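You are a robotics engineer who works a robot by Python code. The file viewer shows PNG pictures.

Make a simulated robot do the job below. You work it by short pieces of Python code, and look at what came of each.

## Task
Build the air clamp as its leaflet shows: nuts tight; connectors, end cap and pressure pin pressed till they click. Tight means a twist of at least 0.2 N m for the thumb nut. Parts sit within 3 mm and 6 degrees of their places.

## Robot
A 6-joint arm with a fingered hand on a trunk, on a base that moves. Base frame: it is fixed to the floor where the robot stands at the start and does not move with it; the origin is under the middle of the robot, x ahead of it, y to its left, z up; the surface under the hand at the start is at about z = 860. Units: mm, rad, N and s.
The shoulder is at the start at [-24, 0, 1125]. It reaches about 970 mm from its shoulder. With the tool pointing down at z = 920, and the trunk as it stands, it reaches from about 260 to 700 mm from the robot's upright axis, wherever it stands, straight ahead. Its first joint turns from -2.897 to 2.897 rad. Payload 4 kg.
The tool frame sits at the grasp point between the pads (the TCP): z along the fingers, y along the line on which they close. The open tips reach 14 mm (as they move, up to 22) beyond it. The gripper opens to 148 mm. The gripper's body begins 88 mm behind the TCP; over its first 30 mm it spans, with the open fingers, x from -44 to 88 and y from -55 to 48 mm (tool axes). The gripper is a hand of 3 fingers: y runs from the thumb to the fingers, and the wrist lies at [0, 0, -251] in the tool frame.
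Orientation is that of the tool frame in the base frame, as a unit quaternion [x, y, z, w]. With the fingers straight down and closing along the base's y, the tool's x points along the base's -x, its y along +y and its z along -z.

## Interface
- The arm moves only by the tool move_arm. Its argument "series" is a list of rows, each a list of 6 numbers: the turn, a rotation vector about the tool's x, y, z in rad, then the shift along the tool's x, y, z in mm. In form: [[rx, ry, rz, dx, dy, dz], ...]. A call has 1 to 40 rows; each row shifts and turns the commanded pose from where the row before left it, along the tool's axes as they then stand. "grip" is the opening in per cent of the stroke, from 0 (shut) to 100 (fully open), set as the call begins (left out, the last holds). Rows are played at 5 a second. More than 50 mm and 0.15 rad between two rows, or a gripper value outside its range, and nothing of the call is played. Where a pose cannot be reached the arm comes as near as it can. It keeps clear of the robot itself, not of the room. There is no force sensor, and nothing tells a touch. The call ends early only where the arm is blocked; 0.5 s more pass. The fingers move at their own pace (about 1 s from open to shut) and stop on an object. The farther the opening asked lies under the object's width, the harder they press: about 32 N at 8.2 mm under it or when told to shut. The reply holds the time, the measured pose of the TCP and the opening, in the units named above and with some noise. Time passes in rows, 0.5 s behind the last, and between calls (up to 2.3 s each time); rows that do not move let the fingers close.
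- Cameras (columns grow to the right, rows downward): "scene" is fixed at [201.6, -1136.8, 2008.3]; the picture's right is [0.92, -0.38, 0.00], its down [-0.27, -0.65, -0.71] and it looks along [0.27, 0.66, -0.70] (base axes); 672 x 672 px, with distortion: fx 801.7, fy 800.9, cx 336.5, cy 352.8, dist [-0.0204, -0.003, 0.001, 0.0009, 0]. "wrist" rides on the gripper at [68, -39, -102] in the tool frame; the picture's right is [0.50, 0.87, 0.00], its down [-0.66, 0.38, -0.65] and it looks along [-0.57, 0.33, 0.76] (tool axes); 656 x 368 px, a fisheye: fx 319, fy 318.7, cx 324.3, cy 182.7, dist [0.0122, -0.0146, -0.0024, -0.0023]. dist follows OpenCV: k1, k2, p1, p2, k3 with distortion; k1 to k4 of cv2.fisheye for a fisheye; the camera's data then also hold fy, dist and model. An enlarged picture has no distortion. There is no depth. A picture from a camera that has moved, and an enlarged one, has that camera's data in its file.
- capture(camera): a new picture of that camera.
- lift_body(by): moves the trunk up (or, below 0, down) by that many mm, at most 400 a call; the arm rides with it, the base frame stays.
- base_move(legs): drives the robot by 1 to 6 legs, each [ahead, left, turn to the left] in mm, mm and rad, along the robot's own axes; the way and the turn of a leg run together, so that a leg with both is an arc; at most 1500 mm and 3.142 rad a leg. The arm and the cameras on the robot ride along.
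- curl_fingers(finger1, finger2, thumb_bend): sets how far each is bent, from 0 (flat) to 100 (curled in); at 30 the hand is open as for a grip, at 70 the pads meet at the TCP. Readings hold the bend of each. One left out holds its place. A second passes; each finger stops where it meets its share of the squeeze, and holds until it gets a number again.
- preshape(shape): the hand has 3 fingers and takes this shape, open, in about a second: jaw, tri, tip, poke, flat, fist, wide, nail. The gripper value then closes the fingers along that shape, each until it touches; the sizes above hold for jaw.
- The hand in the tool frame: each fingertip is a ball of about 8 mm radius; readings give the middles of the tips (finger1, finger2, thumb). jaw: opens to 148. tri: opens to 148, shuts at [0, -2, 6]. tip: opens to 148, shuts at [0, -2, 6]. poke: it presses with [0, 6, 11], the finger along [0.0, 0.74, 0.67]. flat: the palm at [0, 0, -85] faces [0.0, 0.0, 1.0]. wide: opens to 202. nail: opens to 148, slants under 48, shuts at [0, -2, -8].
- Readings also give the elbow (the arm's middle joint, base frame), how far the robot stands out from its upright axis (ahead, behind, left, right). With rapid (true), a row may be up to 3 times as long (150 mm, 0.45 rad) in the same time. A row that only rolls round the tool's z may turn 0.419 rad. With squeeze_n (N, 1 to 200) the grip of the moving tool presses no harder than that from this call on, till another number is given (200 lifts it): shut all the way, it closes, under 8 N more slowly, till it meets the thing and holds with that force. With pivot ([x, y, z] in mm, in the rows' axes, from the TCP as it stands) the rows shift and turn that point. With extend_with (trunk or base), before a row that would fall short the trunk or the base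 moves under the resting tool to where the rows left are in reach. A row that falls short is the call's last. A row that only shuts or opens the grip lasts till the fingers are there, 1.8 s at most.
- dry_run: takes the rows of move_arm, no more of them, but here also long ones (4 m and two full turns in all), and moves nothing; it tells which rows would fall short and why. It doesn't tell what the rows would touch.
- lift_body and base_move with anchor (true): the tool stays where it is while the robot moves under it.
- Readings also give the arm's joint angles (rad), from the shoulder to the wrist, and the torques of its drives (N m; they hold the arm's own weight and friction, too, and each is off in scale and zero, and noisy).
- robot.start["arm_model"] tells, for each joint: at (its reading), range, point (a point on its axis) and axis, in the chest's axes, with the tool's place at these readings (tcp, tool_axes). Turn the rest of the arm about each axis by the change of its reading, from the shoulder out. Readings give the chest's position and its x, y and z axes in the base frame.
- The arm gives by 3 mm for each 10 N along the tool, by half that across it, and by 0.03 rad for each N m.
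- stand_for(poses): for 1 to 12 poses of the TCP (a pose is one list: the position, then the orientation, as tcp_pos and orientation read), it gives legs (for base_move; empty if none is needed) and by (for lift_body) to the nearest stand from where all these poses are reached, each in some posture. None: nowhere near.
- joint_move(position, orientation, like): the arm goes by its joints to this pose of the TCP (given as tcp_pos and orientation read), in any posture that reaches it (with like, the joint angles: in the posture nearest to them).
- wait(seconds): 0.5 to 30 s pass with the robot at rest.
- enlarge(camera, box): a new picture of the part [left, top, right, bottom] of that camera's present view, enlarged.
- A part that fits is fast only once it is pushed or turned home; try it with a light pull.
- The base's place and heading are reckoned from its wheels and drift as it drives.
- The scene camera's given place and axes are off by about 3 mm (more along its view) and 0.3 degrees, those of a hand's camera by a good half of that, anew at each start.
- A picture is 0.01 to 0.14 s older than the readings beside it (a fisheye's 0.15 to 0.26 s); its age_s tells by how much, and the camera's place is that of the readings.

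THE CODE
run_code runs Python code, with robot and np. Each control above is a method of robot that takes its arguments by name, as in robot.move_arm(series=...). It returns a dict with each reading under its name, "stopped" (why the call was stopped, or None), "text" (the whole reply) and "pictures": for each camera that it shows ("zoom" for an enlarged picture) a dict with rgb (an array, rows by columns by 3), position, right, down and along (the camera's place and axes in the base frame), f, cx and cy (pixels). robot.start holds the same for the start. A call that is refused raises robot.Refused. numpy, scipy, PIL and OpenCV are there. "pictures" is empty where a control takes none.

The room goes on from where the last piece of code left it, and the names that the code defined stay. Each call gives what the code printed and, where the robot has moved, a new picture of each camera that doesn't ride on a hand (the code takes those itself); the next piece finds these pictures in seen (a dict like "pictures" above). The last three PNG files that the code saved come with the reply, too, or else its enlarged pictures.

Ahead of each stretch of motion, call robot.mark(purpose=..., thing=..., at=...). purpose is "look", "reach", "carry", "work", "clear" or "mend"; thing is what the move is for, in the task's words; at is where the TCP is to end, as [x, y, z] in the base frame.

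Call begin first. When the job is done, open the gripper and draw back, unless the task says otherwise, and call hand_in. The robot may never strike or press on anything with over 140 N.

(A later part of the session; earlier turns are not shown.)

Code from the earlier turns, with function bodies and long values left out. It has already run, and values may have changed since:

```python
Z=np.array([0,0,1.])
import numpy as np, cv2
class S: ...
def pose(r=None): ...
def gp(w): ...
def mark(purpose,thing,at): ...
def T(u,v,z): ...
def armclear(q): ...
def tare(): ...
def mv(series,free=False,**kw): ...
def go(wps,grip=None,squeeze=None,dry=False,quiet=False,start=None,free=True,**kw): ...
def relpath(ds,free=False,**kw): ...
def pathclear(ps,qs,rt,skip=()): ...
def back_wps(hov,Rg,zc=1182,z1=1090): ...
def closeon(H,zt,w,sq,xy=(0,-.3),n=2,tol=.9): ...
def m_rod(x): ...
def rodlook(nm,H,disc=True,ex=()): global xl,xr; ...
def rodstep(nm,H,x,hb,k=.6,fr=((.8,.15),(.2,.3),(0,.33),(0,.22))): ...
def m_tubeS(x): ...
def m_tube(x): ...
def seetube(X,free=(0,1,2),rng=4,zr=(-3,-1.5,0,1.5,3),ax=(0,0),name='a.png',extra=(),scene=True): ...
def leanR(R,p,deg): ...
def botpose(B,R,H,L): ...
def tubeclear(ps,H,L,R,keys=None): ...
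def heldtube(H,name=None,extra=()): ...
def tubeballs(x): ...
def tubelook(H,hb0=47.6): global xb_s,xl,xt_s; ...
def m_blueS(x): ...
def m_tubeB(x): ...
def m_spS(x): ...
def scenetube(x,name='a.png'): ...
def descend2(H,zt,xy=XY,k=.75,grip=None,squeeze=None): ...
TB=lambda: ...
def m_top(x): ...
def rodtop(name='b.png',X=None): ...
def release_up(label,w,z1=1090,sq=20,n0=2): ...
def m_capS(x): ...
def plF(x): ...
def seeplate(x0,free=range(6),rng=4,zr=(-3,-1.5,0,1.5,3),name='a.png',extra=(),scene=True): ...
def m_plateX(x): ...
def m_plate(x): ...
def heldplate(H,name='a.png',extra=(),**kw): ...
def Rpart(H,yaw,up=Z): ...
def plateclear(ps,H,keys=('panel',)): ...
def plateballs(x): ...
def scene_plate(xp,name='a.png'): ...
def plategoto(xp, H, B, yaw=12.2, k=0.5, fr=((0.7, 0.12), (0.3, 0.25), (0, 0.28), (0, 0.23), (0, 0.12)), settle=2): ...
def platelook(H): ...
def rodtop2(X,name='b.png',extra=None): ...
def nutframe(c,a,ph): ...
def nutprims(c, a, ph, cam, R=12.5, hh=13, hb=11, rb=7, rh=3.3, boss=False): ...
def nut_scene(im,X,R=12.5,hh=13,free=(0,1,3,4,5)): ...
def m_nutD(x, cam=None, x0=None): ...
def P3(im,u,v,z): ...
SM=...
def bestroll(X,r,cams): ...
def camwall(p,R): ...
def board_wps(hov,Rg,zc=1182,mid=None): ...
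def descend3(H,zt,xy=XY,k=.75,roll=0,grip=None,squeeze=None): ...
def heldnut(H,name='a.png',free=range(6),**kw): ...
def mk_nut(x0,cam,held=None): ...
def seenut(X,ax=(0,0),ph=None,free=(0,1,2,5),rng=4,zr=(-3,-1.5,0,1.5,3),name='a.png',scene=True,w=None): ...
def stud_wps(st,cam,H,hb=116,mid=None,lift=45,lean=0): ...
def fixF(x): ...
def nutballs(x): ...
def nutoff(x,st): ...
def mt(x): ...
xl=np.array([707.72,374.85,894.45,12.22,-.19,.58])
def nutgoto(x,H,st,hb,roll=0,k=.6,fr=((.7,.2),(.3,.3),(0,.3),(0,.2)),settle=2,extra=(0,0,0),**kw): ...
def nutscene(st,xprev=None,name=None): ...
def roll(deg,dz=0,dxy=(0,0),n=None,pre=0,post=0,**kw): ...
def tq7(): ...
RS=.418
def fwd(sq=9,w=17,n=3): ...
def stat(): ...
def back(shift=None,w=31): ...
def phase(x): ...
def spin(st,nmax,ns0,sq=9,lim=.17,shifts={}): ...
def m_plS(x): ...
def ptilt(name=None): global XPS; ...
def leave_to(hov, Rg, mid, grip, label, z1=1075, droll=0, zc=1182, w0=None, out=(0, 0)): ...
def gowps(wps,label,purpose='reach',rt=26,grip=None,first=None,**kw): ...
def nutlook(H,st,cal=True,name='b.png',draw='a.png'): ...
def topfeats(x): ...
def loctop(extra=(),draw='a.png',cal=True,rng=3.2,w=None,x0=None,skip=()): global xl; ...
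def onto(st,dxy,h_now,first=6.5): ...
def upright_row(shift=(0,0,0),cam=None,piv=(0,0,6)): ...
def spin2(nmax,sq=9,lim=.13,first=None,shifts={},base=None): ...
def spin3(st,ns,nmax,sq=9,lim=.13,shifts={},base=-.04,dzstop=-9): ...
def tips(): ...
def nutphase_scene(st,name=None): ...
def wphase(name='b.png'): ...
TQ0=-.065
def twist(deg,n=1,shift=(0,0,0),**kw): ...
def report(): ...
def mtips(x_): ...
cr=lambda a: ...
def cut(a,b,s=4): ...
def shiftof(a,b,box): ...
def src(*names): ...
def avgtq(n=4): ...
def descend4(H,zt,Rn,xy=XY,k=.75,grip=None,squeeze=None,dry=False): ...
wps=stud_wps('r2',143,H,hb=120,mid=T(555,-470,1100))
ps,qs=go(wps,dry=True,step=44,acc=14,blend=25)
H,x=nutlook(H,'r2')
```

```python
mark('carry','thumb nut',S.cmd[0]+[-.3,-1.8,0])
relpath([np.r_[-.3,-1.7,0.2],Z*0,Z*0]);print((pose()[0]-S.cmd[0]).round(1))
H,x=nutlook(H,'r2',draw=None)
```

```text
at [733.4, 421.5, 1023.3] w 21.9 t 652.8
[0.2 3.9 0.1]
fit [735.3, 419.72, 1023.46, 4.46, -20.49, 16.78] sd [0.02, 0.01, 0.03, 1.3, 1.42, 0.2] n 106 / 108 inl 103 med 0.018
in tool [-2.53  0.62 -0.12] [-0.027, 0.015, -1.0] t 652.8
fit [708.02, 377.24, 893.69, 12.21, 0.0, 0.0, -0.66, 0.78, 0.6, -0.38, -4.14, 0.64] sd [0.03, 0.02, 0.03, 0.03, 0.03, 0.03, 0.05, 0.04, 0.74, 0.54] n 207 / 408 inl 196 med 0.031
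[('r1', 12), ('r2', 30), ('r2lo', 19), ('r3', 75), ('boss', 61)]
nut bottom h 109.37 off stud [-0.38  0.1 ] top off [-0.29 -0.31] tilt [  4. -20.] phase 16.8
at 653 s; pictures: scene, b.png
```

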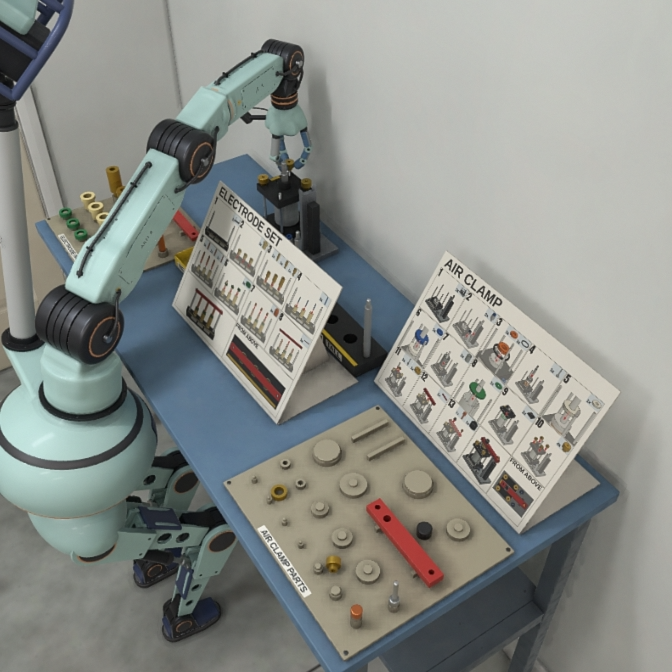

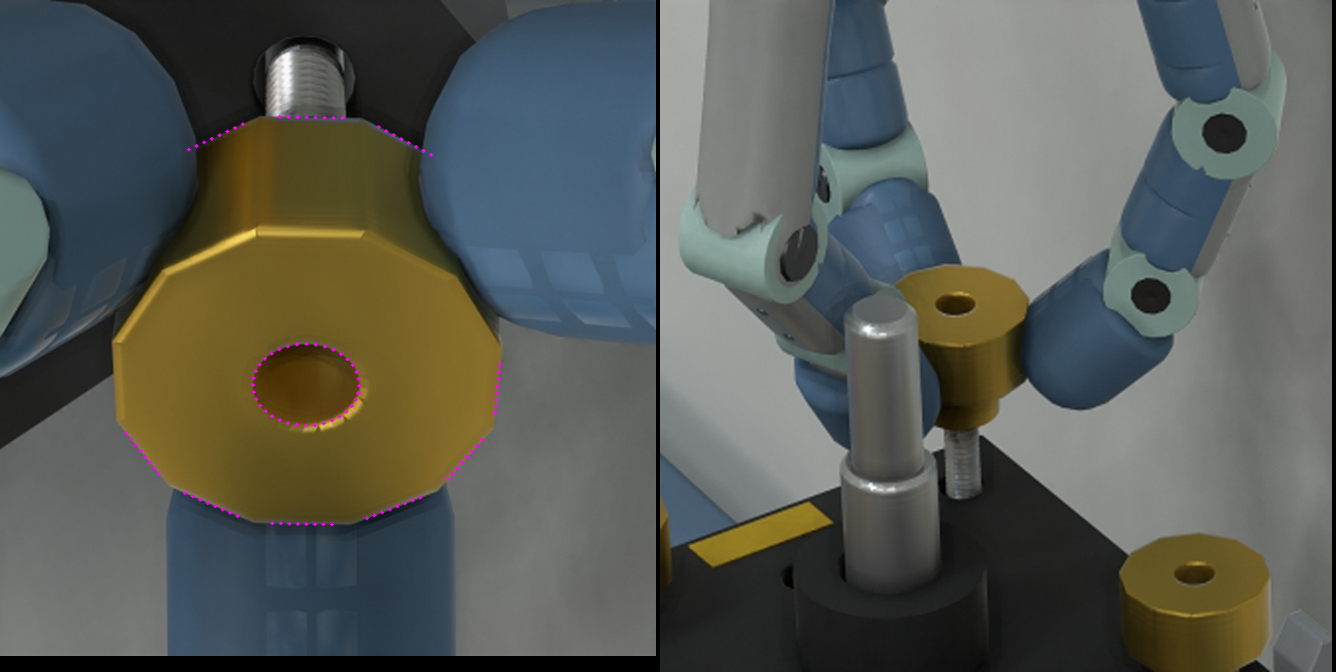

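```python
tare();ok=onto('r2',(0,0),109.4);print(ok)
H,x=nutlook(H,'r2',draw=None)
```

```text
at [732.7, 419.1, 1018.2] w 21.6 t 653.9
force on hand [ 0.9 -0.3  0.4] moment [-0.01  0.14  0.04]
at [732.4, 420.3, 1011.0] w 22.4 t 655.0
force on hand [ 2.1 -0.5  3.3] moment [-0.17  0.05 -0.03]
[-0.8  2.7  0.6]
True
fit [734.2, 419.02, 1011.69, -3.48, -0.45, 19.48] sd [0.02, 0.01, 0.02, 1.03, 1.1, 0.15] n 105 / 108 inl 105 med 0.015
in tool [-2.06  0.81 -0.65] [-0.006, 0.022, -1.0] t 655.0
fit [707.02, 376.26, 893.22, 12.21, 0.0, 0.0, -0.71, 0.61, 0.36, -0.26, -3.66, 0.25] sd [0.02, 0.01, 0.02, 0.02, 0.02, 0.02, 0.03, 0.02, 0.34, 0.31] n 187 / 408 inl 182 med 0.021
[('r1', 15), ('r2', 9), ('r2lo', 22), ('r3', 74), ('r4', 8), ('boss', 49)]
nut bottom h 98.06 off stud [-0.32 -0.03] top off [-0.4  -0.04] tilt [-3. -0.] phase 19.5
at 655 s; pictures: scene, b.png
```

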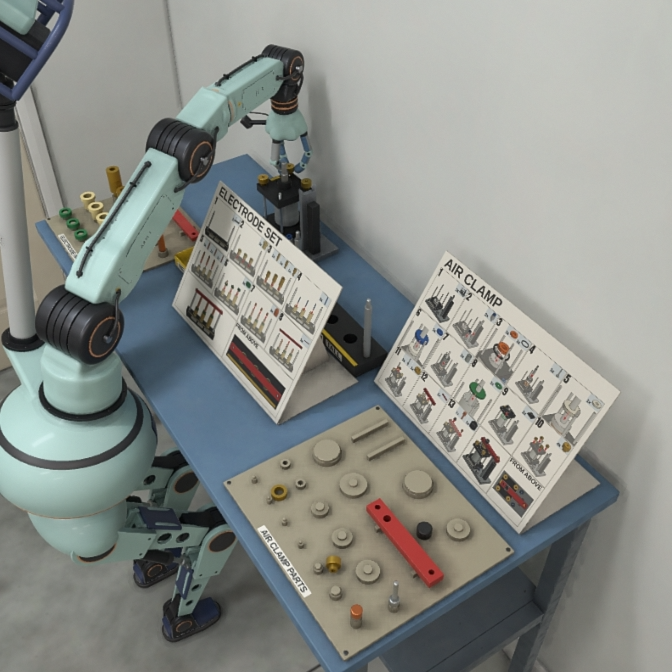

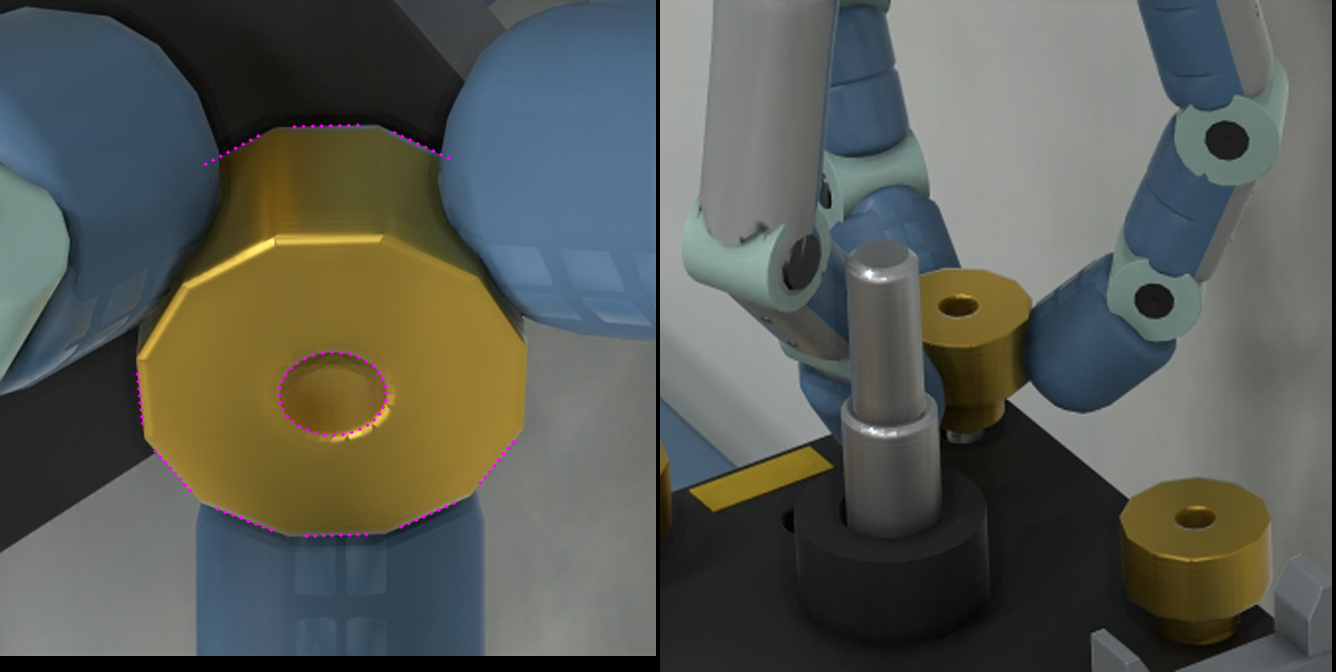

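```python
print(RS,np.degrees(RS*3))
mark('work','thumb nut',S.cmd[0]-Z*3)
ns,_=nutscene('r2',name='c.png');print(ns)
r=mv([[0,0,RS,0,0,0]]*3);stat()
spin2(2,first=upright_row((0,0,0)))
print((nutscene('r2',ns,name='a.png')[0]-ns).round(2));report()
```

```text
0.418 71.84890750940524
[ 725.76  414.85 1007.4 ]
t 656.0 cam 81.2 lag 0.0 tq7 -0.01 w 22.8 err [0.2 2.6 0.2] force on hand [ 3.1 -1.1  4.1] moment [-0.12 -0.02 -0.01]
0 back tq 0.02 t 659.0 cam 81.0 lag -0.1 tq7 0.04 w 23.1 err [-0.3  1.5  0.3] force on hand [ 3.1 -0.9 -1.4] moment [-0.09  0.21  0.04]
1 back tq -0.03 t 662.5 cam 81.3 lag 0.1 tq7 -0.01 w 24.0 err [-0.   2.  -0.7] force on hand [ 2.7 -1.1 -1.6] moment [-0.08  0.16 -0.01]
[-0.01 -0.01 -0.76]
t 662.5 cam 81.3 twist -0.04 F tool [0.8 2.8 1.6] phase 26.0 nut [-1.4  1.  -1.8] lead [-1. -5.  1.] w 24.0
at 663 s; pictures: scene, c.png, a.png, b.png
```

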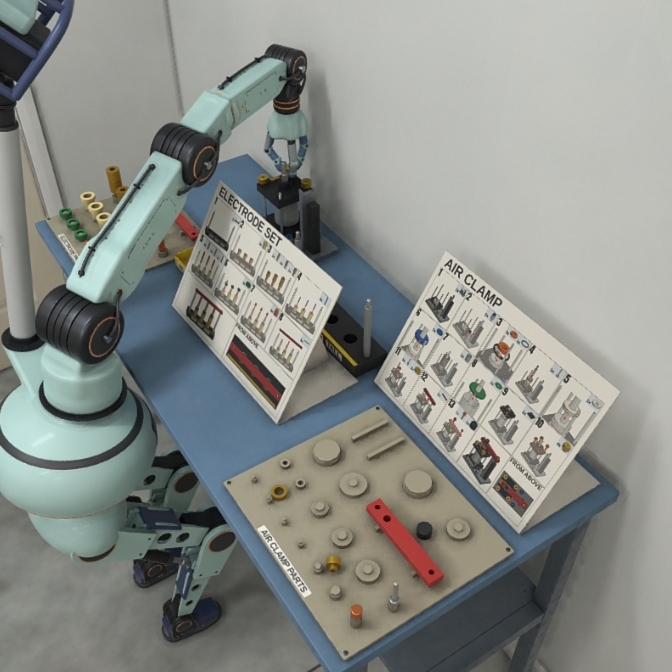

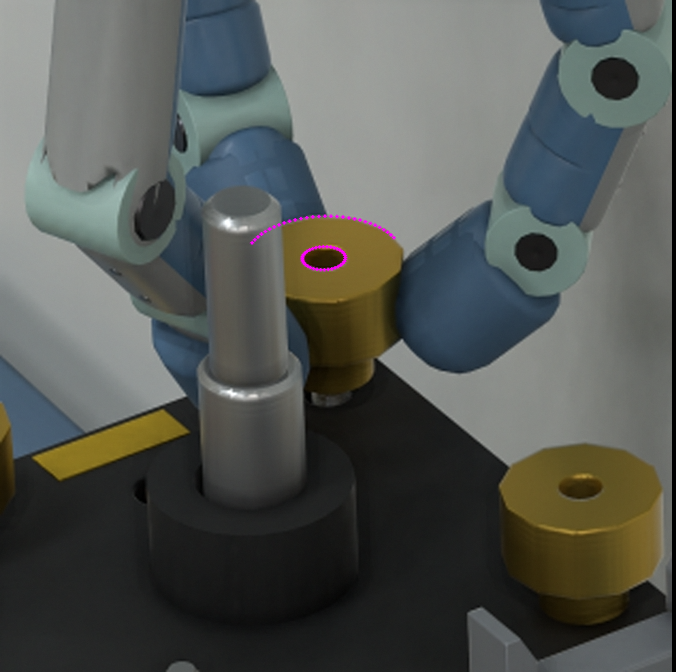

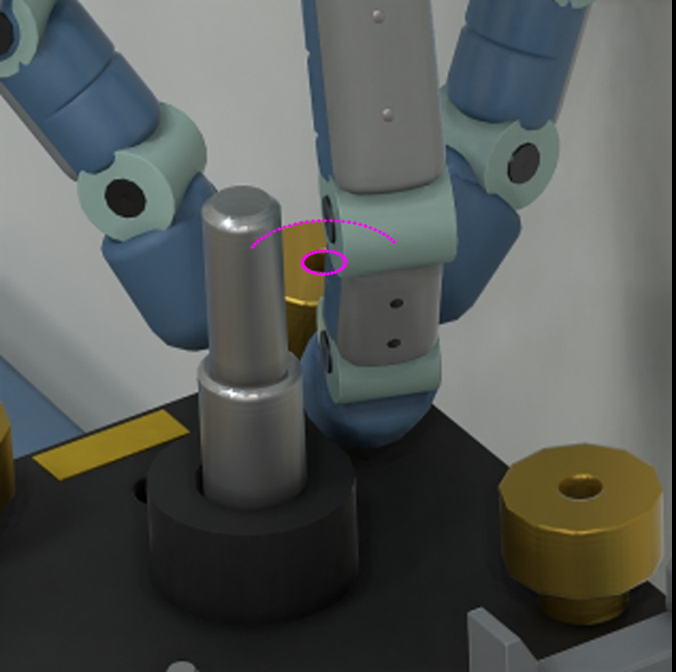

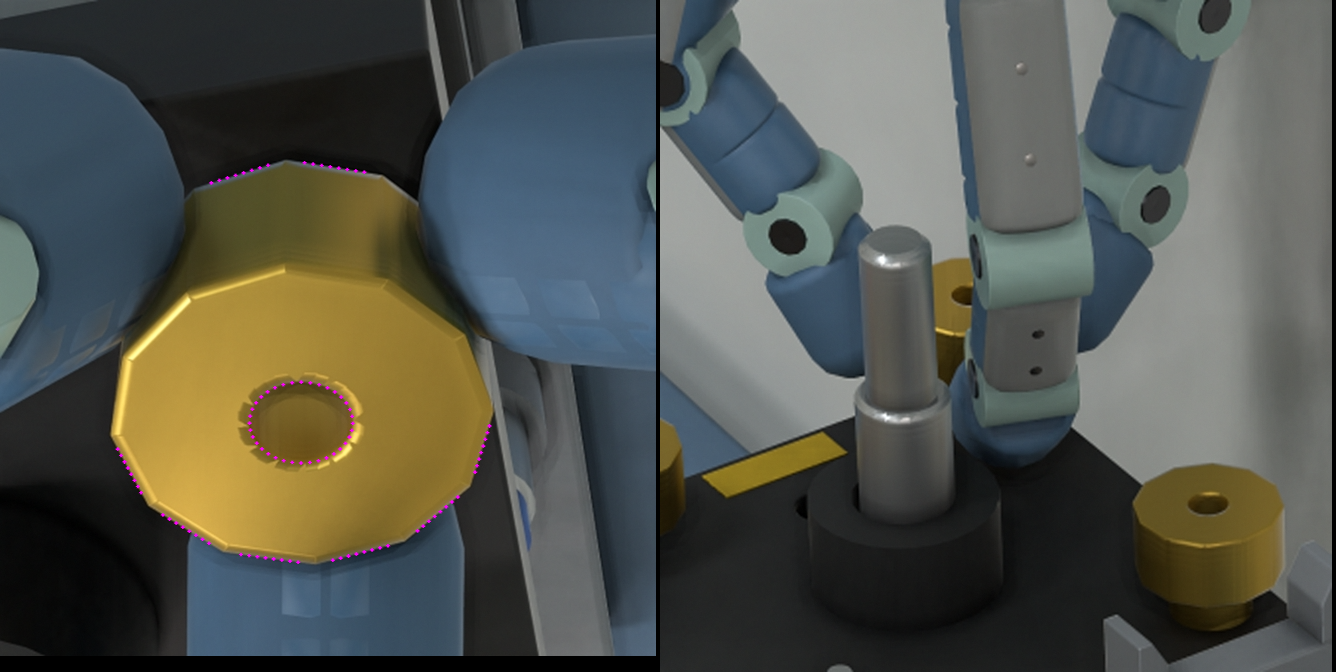

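```python
hit=spin3('r2',ns,8,shifts={7:(0,0,-.6)},base=-.02);report()
```

```text
0 dz -0.60 back tq 0.03 t 666.2 cam 81.1 lag -0.0 tq7 -0.01 w 24.1 err [-0.1  1.7 -0.9] force on hand [ 2.4 -1.8 -1.4] moment [-0.02  0.17 -0.01]
1 dz -1.17 back tq 0.05 t 669.6 cam 81.0 lag -0.1 tq7 -0.03 w 22.3 err [-0.1  2.9  0.1] force on hand [ 3.1 -1.1 -0.7] moment [ 0.02  0.19 -0.03]
2 dz -1.28 back tq 0.09 t 673.2 cam 81.2 lag 0.0 tq7 0.06 w 23.7 err [-0.   2.6  0.6] force on hand [ 2.6 -1.1 -0.8] moment [-0.01  0.15  0.06]
3 dz -1.41 back tq 0.09 t 677.2 cam 81.4 lag 0.2 tq7 0.08 w 22.0 err [-0.2  2.6  0.6] force on hand [ 2.2 -1.3 -2.1] moment [-0.    0.22  0.08]
4 dz -1.61 back tq -0.03 t 681.4 cam 81.0 lag -0.1 tq7 -0.02 w 23.5 err [ 0.7  3.  -1. ] force on hand [ 1.9 -1.9 -2.2] moment [-0.01  0.21 -0.02]
5 dz -1.79 back tq 0.07 t 685.1 cam 81.2 lag 0.0 tq7 0.03 w 23.1 err [ 0.4  1.1 -1.1] force on hand [ 1.6 -0.2  1.2] moment [-0.22 -0.11  0.03]
6 dz -2.11 back tq -0.02 t 688.6 cam 81.2 lag 0.0 tq7 -0.02 w 21.4 err [ 0.4  1.8 -1.7] force on hand [ 1.3  1.7 -1.1] moment [-0.11  0.17 -0.02]
7 dz -2.11 back tq 0.01 t 692.9 cam 81.2 lag 0.0 tq7 0.00 w 22.5 err [-1.5  2.6 -0. ] force on hand [ 1.3  1.6 -0.8] moment [-0.13  0.08  0.  ]
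t 692.9 cam 81.2 twist -0.04 F tool [2.1 0.  0.8] phase 22.6 nut [-1.4  1.8 -0.4] lead [-6.  3. -2.] w 22.5
at 693 s; pictures: scene, b.png
```

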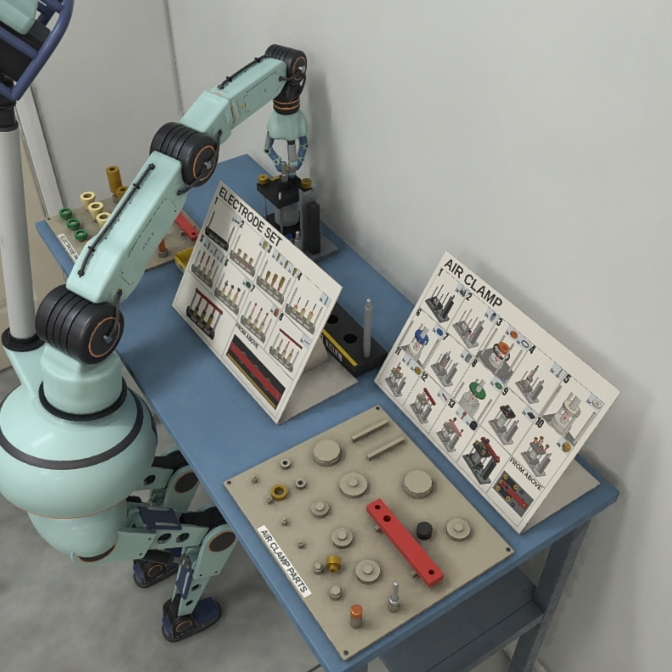

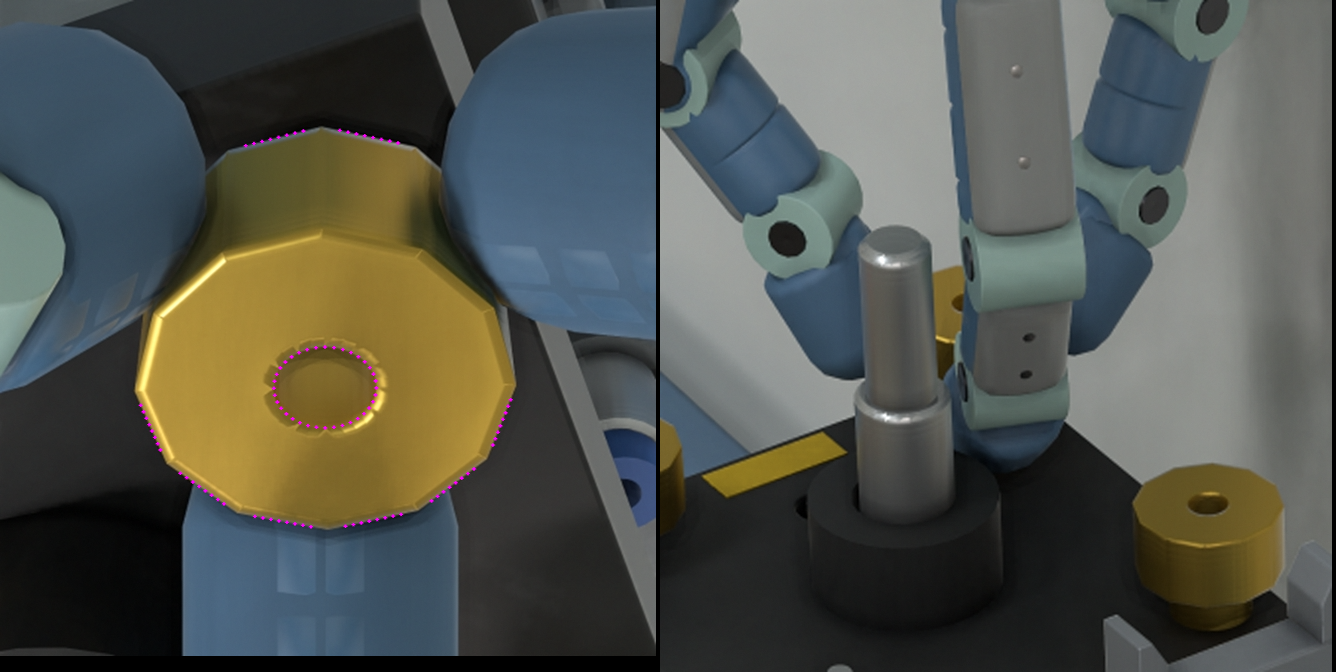

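```python
hit=spin3('r2',ns,9,shifts={3:(0,0,-.7),7:(0,0,-.6)},base=0.0,lim=.14);report()
```

```text
0 dz -2.42 back tq 0.06 t 696.7 cam 80.9 lag -0.2 tq7 0.03 w 23.6 err [1.  3.1 0.3] force on hand [ 0.1 -0.4 -1.6] moment [-0.2   0.08  0.03]
1 dz -2.68 back tq 0.02 t 700.3 cam 81.3 lag 0.1 tq7 0.01 w 22.7 err [ 0.4  1.7 -0. ] force on hand [0.4 0.2 0.4] moment [-0.19  0.13  0.01]
2 dz -2.73 back tq 0.06 t 703.9 cam 81.1 lag -0.0 tq7 -0.01 w 24.6 err [-1.7  2.   1. ] force on hand [ 2.1 -0.4 -1.1] moment [-0.1   0.15 -0.01]
3 dz -2.83 back tq 0.07 t 707.3 cam 80.8 lag -0.4 tq7 0.04 w 22.8 err [-1.8  2.1  1.8] force on hand [ 0.8 -0.7 -2.3] moment [0.05 0.15 0.04]
4 dz -3.14 back tq 0.06 t 710.8 cam 81.0 lag -0.1 tq7 0.01 w 21.1 err [-1.   1.4  0.8] force on hand [ 0.5 -0.2 -1.8] moment [-0.06  0.    0.01]
5 dz -3.34 back tq 0.02 t 714.5 cam 81.3 lag 0.1 tq7 0.01 w 24.1 err [0.3 1.3 0.6] force on hand [ 1.7  0.5 -1.6] moment [-0.01  0.24  0.01]
6 dz -3.54 back tq 0.04 t 717.9 cam 81.3 lag 0.1 tq7 -0.02 w 21.6 err [ 0.5  1.3 -0.2] force on hand [ 0.7 -0.2 -2.6] moment [ 0.05  0.16 -0.02]
7 dz -3.62 back tq 0.04 t 721.6 cam 81.3 lag 0.1 tq7 0.00 w 24.5 err [-0.3  1.7 -0.3] force on hand [ 2.5 -0.4 -0.9] moment [-0.11  0.18 -0.  ]
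8 dz -3.89 back tq 0.01 t 726.0 cam 81.0 lag -0.1 tq7 -0.04 w 25.1 err [ 0.3  0.8 -1.2] force on hand [ 2.6 -0.7 -1.3] moment [-0.06  0.19 -0.04]
t 726.0 cam 81.0 twist -0.08 F tool [1.1 2.5 1.3] phase 7.1 nut [-1.1  1.7 -1. ] lead [-5. -0. -1.] w 25.1
at 726 s; pictures: scene, b.png
```

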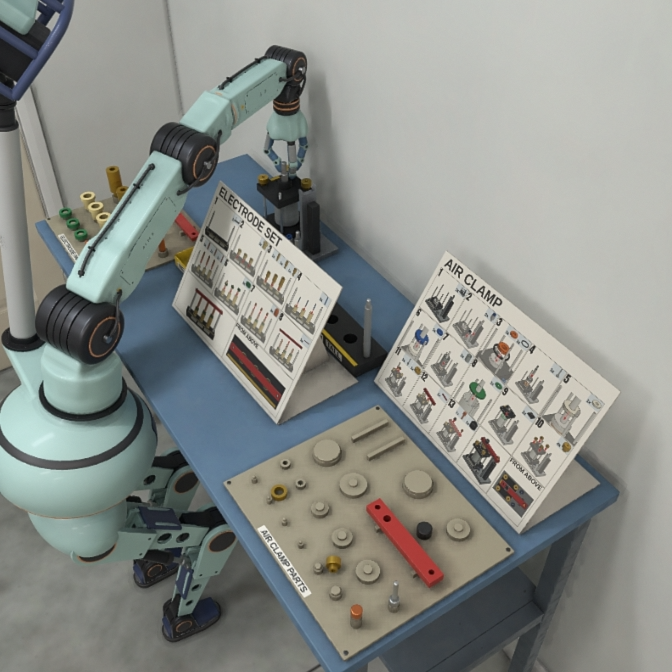

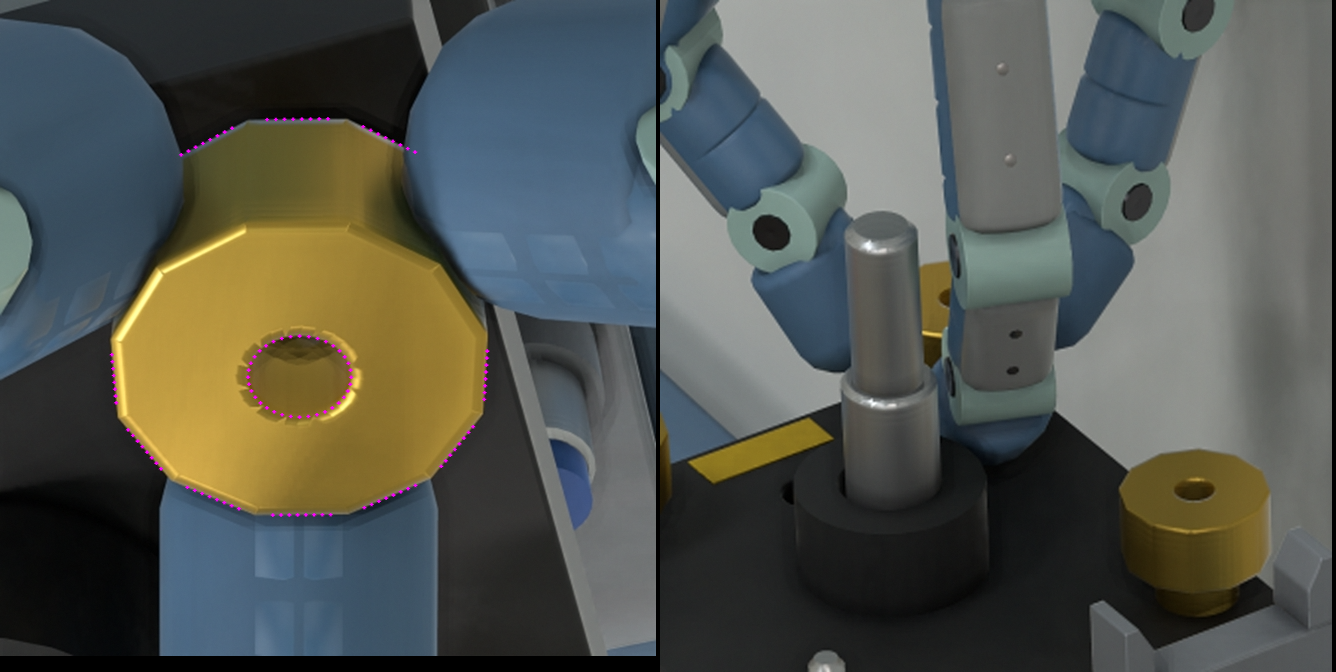

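```python
def firmstroke(shift=(0,0,0),steps=((18,(0,0,0)),)*4,w=19.5,wo=33,lim=.33,backdeg=None):
    bd=np.degrees(RS*3) if backdeg is None else backdeg
    r=mv([[0,0,0]+list(S.cmd[1].T@np.array(shift,float))]+[[0,0,-np.radians(bd)/3,0,0,0]]*3,grip=gp(wo));assert r['stopped'] is None
    r=mv([[0]*6]*2,grip=gp(w),squeeze_n=200);report()
    for d,sh in steps:
        twist(d,shift=sh)
        if S.r['joint torques'][6]-TQ0>lim: return True
    return False
firmstroke(shift=(0,0,1.0),steps=((24,(0,0,0)),(24,(0,0,0)),(23.85,(0,0,0))),lim=.2)
print((nutscene('r2',ns)[0]-ns).round(2))
```

```text
t 729.4 cam 153.2 twist -0.08 F tool [-0.4 -0.2  2. ] phase 9.0 nut [-1.8  1.   0.3] lead [-4.  1.  2.] w 24.4
t 730.1 cam 129.1 twist -0.02 F tool [-0.6 -0.3  2.2] phase 20.7 nut [-1.3  0.9 -0. ] lead [-4. -5. -0.] w 24.1
t 730.9 cam 105.0 twist -0.04 F tool [0.5 0.7 2.3] phase 26.3 nut [-1.1  1.3  0.3] lead [-2.  1. -1.] w 23.8
t 731.6 cam 80.9 twist 0.03 F tool [0.5 3.  1.9] phase 1.2 nut [-1.3  1.4  0.2] lead [-2.  1. -0.] w 23.8
[-0.01 -0.01 -4.04]
at 732 s; pictures: scene, b.png
```

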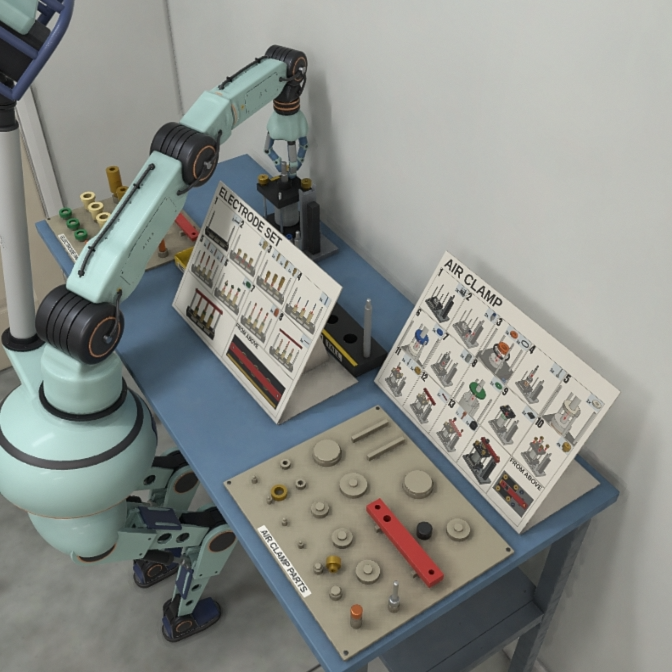

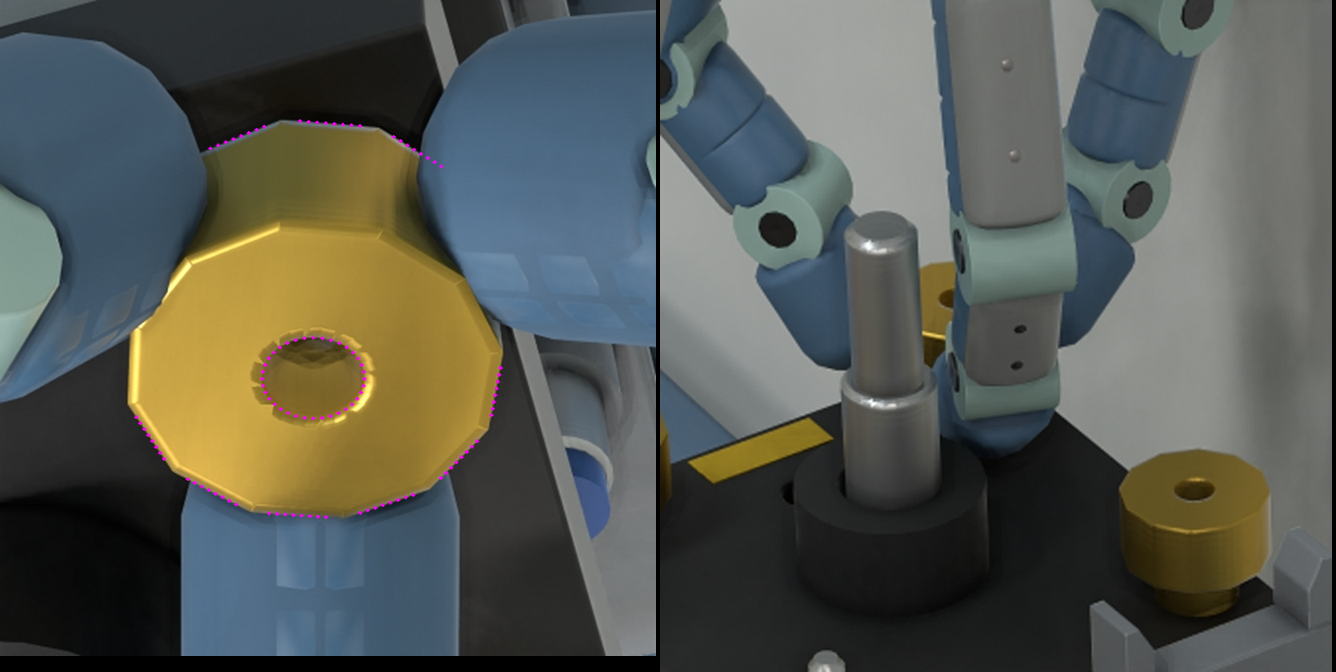

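```python
firmstroke(steps=((24,(0,0,0)),(24,(0,0,0)),(23.85,(0,0,0))),lim=.2)
print((nutscene('r2',ns)[0]-ns).round(2))
```

```text
t 734.8 cam 153.1 twist -0.04 F tool [-0.6 -0.1  1.6] phase 1.0 nut [-1.3  1.   0.9] lead [-3.  1. -2.] w 22.9
t 735.7 cam 129.1 twist -0.01 F tool [-0.2  0.4 -0.4] phase 4.8 nut [-1.2  1.   0.6] lead [ 3.  2. -2.] w 22.6
t 740.5 cam 105.3 twist -0.04 F tool [-0.7  2.3  0.9] phase 12.5 nut [-1.1  1.5  0.8] lead [-5.  3. -0.] w 22.8
t 741.4 cam 81.4 twist 0.01 F tool [0.  0.9 0.9] phase 20.7 nut [-1.2  1.6  0.8] lead [-5.  4. -2.] w 22.6
[-0.01 -0.01 -4.23]
at 741 s; pictures: scene, b.png
```

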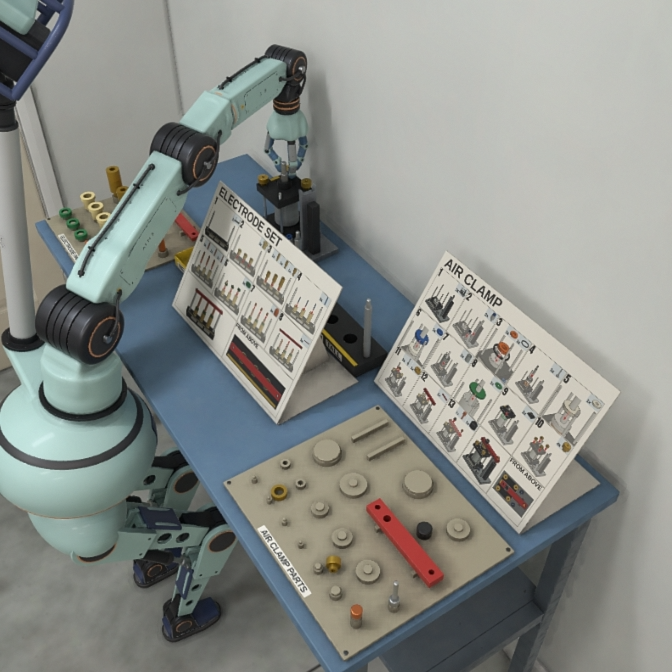

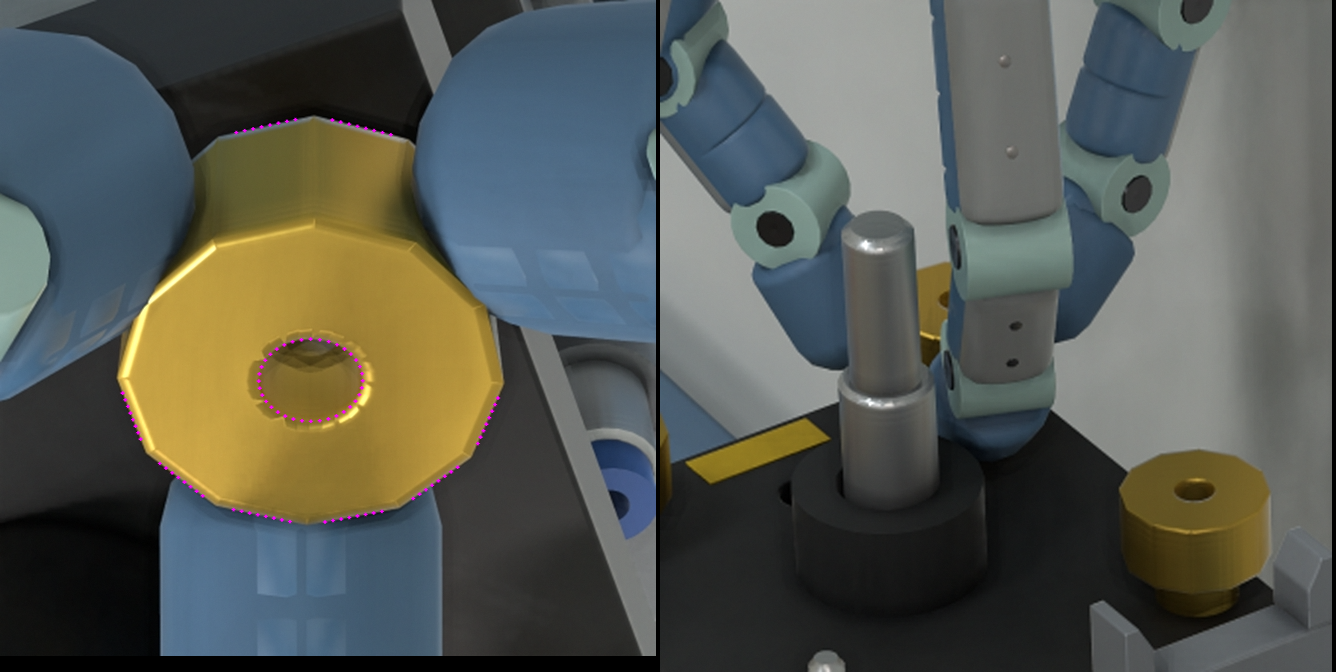

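```python
ptilt()
firmstroke(steps=((12,(0,0,0)),(12,(0,0,0)),(12,(0,0,0)),(12,(0,0,0)),(12,(0,0,0)),(11.85,(0,0,0))),lim=.12)
print((nutscene('r2',ns)[0]-ns).round(2));ptilt('a.png')
```

```text
plate tilt [3.1 4.2] yaw 12.6 [698.03 373.69 998.54] score 128
t 744.7 cam 152.9 twist 0.03 F tool [-1.6  1.1  1.3] phase 20.7 nut [-1.7  1.2  0.7] lead [-6. -0.  5.] w 24.1
t 745.6 cam 141.0 twist 0.01 F tool [-2.2  2.1  1.8] phase 11.2 nut [-1.9  1.2  0.5] lead [-1. -4.  6.] w 24.0
t 746.2 cam 129.3 twist 0.01 F tool [-2.1  2.4  0.9] phase 29.2 nut [-2.   1.3  0.5] lead [-5. -4.  4.] w 24.3
t 746.7 cam 117.4 twist 0.10 F tool [-1.9  0.4  3.4] phase 19.0 nut [-1.7  1.2  0.5] lead [-5. -5.  4.] w 24.5
t 747.3 cam 105.1 twist 0.07 F tool [-3.5  1.3  4.6] phase 7.6 nut [-1.7  1.3  0.5] lead [-6. -5.  4.] w 24.6
t 747.9 cam 93.2 twist 0.21 F tool [-1.1  2.7  4.7] phase 26.9 nut [-1.6  1.5  0.7] lead [-6. -4.  3.] w 24.6
[-0.01 -0.01 -4.57]
plate tilt [4.1 5. ] yaw 12.7 [698.11 373.94 998.4 ] score 123
at 748 s; pictures: scene, b.png, a.png
```

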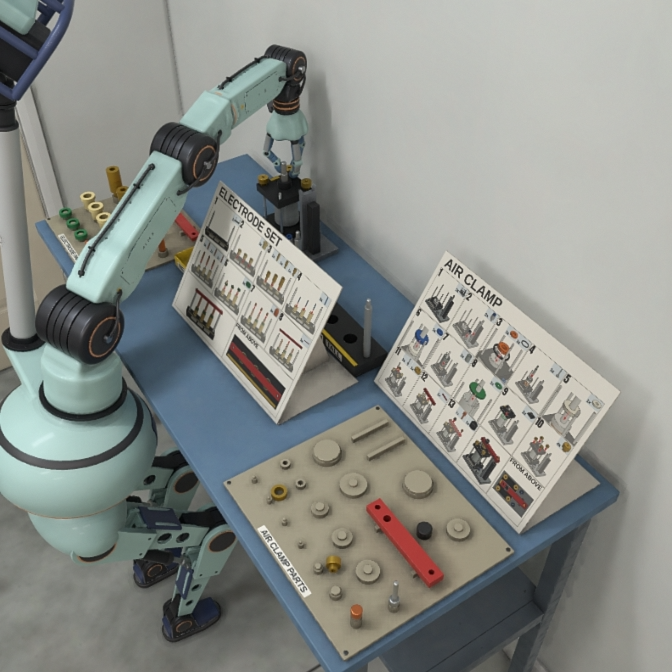

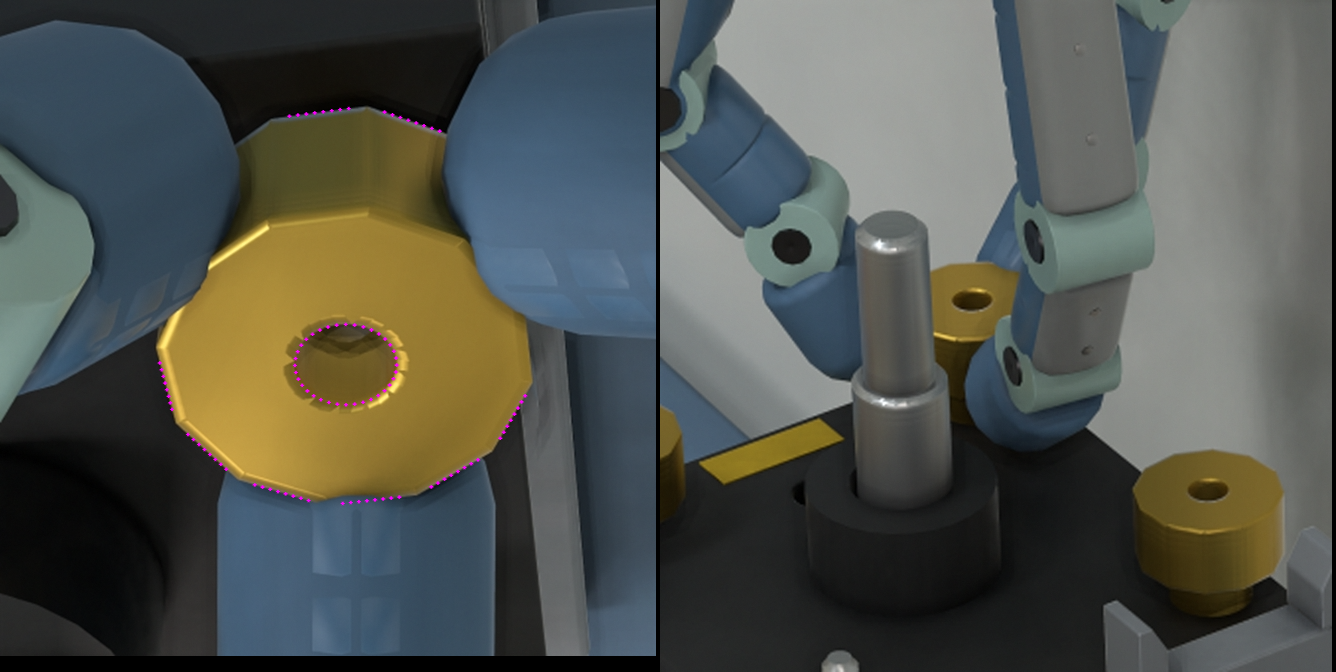

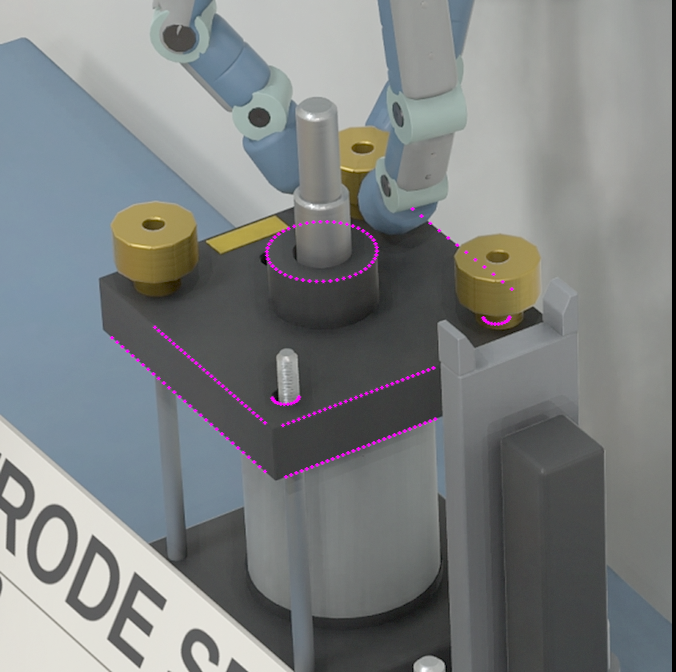

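```python
for d,sh in ((6,(.8,.6,0)),(6,(.8,.6,0))):
    twist(d,shift=sh)
    if S.r['joint torques'][6]-TQ0>.38: break
```

```text
t 748.7 cam 87.1 twist 0.20 F tool [-4.2  1.5  3.4] phase 22.5 nut [-1.8  1.3  0.5] lead [-6. -5.  3.] w 24.3
t 749.3 cam 81.2 twist 0.15 F tool [-3.8  1.6  3.1] phase 14.2 nut [-2.4  1.1  0.6] lead [-4. -1.  5.] w 24.3
at 749 s; pictures: scene, b.png
```

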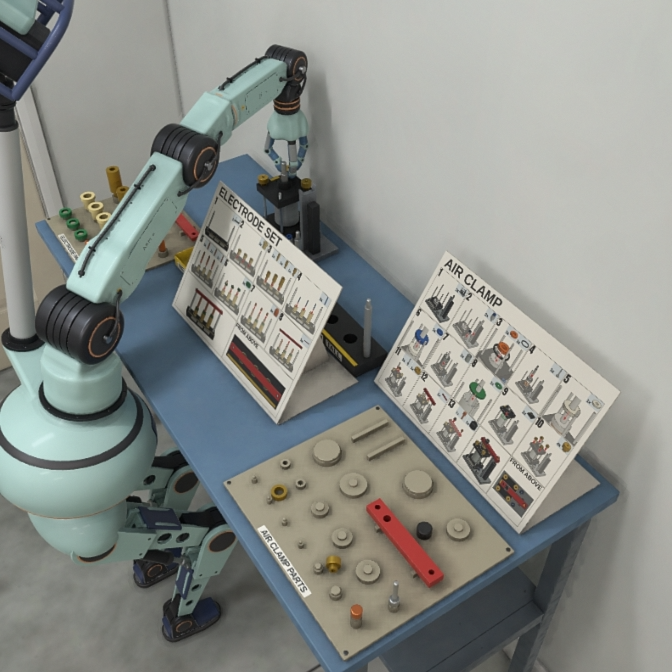

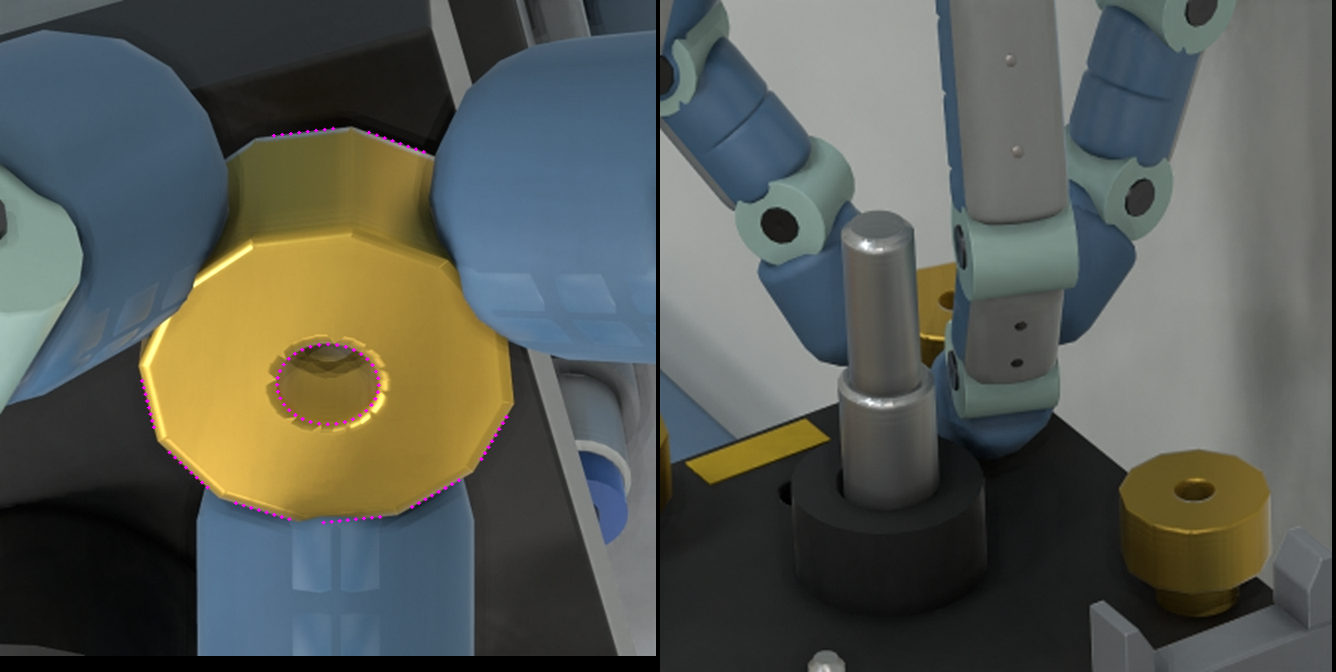

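```python
sh=-(S.cmd[1]@np.array([1.6,1.2,0]))
hit=firmstroke(shift=sh,wo=38,w=19,steps=((9,(.6,.6,0)),(7,(.8,.6,0)),(7,(.5,.5,0)),(7,(0,.3,0)),(7,(0,.3,0)),(7,(0,0,0)),(7,(0,0,0))),lim=.36);print(hit)
ptilt()
```

```text
t 751.8 cam 152.8 twist 0.01 F tool [-1.3  1.   1. ] phase 14.1 nut [-2.1  0.3  2. ] lead [ 1. -3.  1.] w 25.0
t 752.7 cam 144.1 twist 0.04 F tool [-4.1  0.   1.9] phase 13.9 nut [-1.9  0.1  2.1] lead [ -4. -10.   2.] w 24.2
t 753.6 cam 137.2 twist -0.01 F tool [-1.3  0.9  2. ] phase 13.5 nut [-2.8  0.5  2.1] lead [-9. -9.  7.] w 24.7
t 754.5 cam 130.2 twist 0.07 F tool [-0.2  0.7  0.2] phase 13.5 nut [-4.7 -0.1  1.7] lead [-13. -15.  14.] w 24.1
t 755.1 cam 123.2 twist 0.10 F tool [3.1 3.  0.3] phase 3.2 nut [-4.9 -0.1  1.8] lead [ -3. -10.  15.] w 24.4
t 755.6 cam 116.3 twist 0.15 F tool [2.4 2.9 1. ] phase 21.7 nut [-5.4 -0.   1.9] lead [-0. -4. 16.] w 24.4
t 756.3 cam 109.1 twist 0.15 F tool [ 3.   3.1 -1.2] phase 15.1 nut [-5.5  0.   1.9] lead [-2. -4. 17.] w 24.4
t 756.9 cam 102.0 twist 0.15 F tool [4.4 3.9 1. ] phase 8.2 nut [-5.2  0.4  2. ] lead [  1. -10.  15.] w 24.3
False
plate tilt [5.3 6.7] yaw 12.7 [697.99 373.67 998.59] score 120
at 757 s; pictures: scene, b.png
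```

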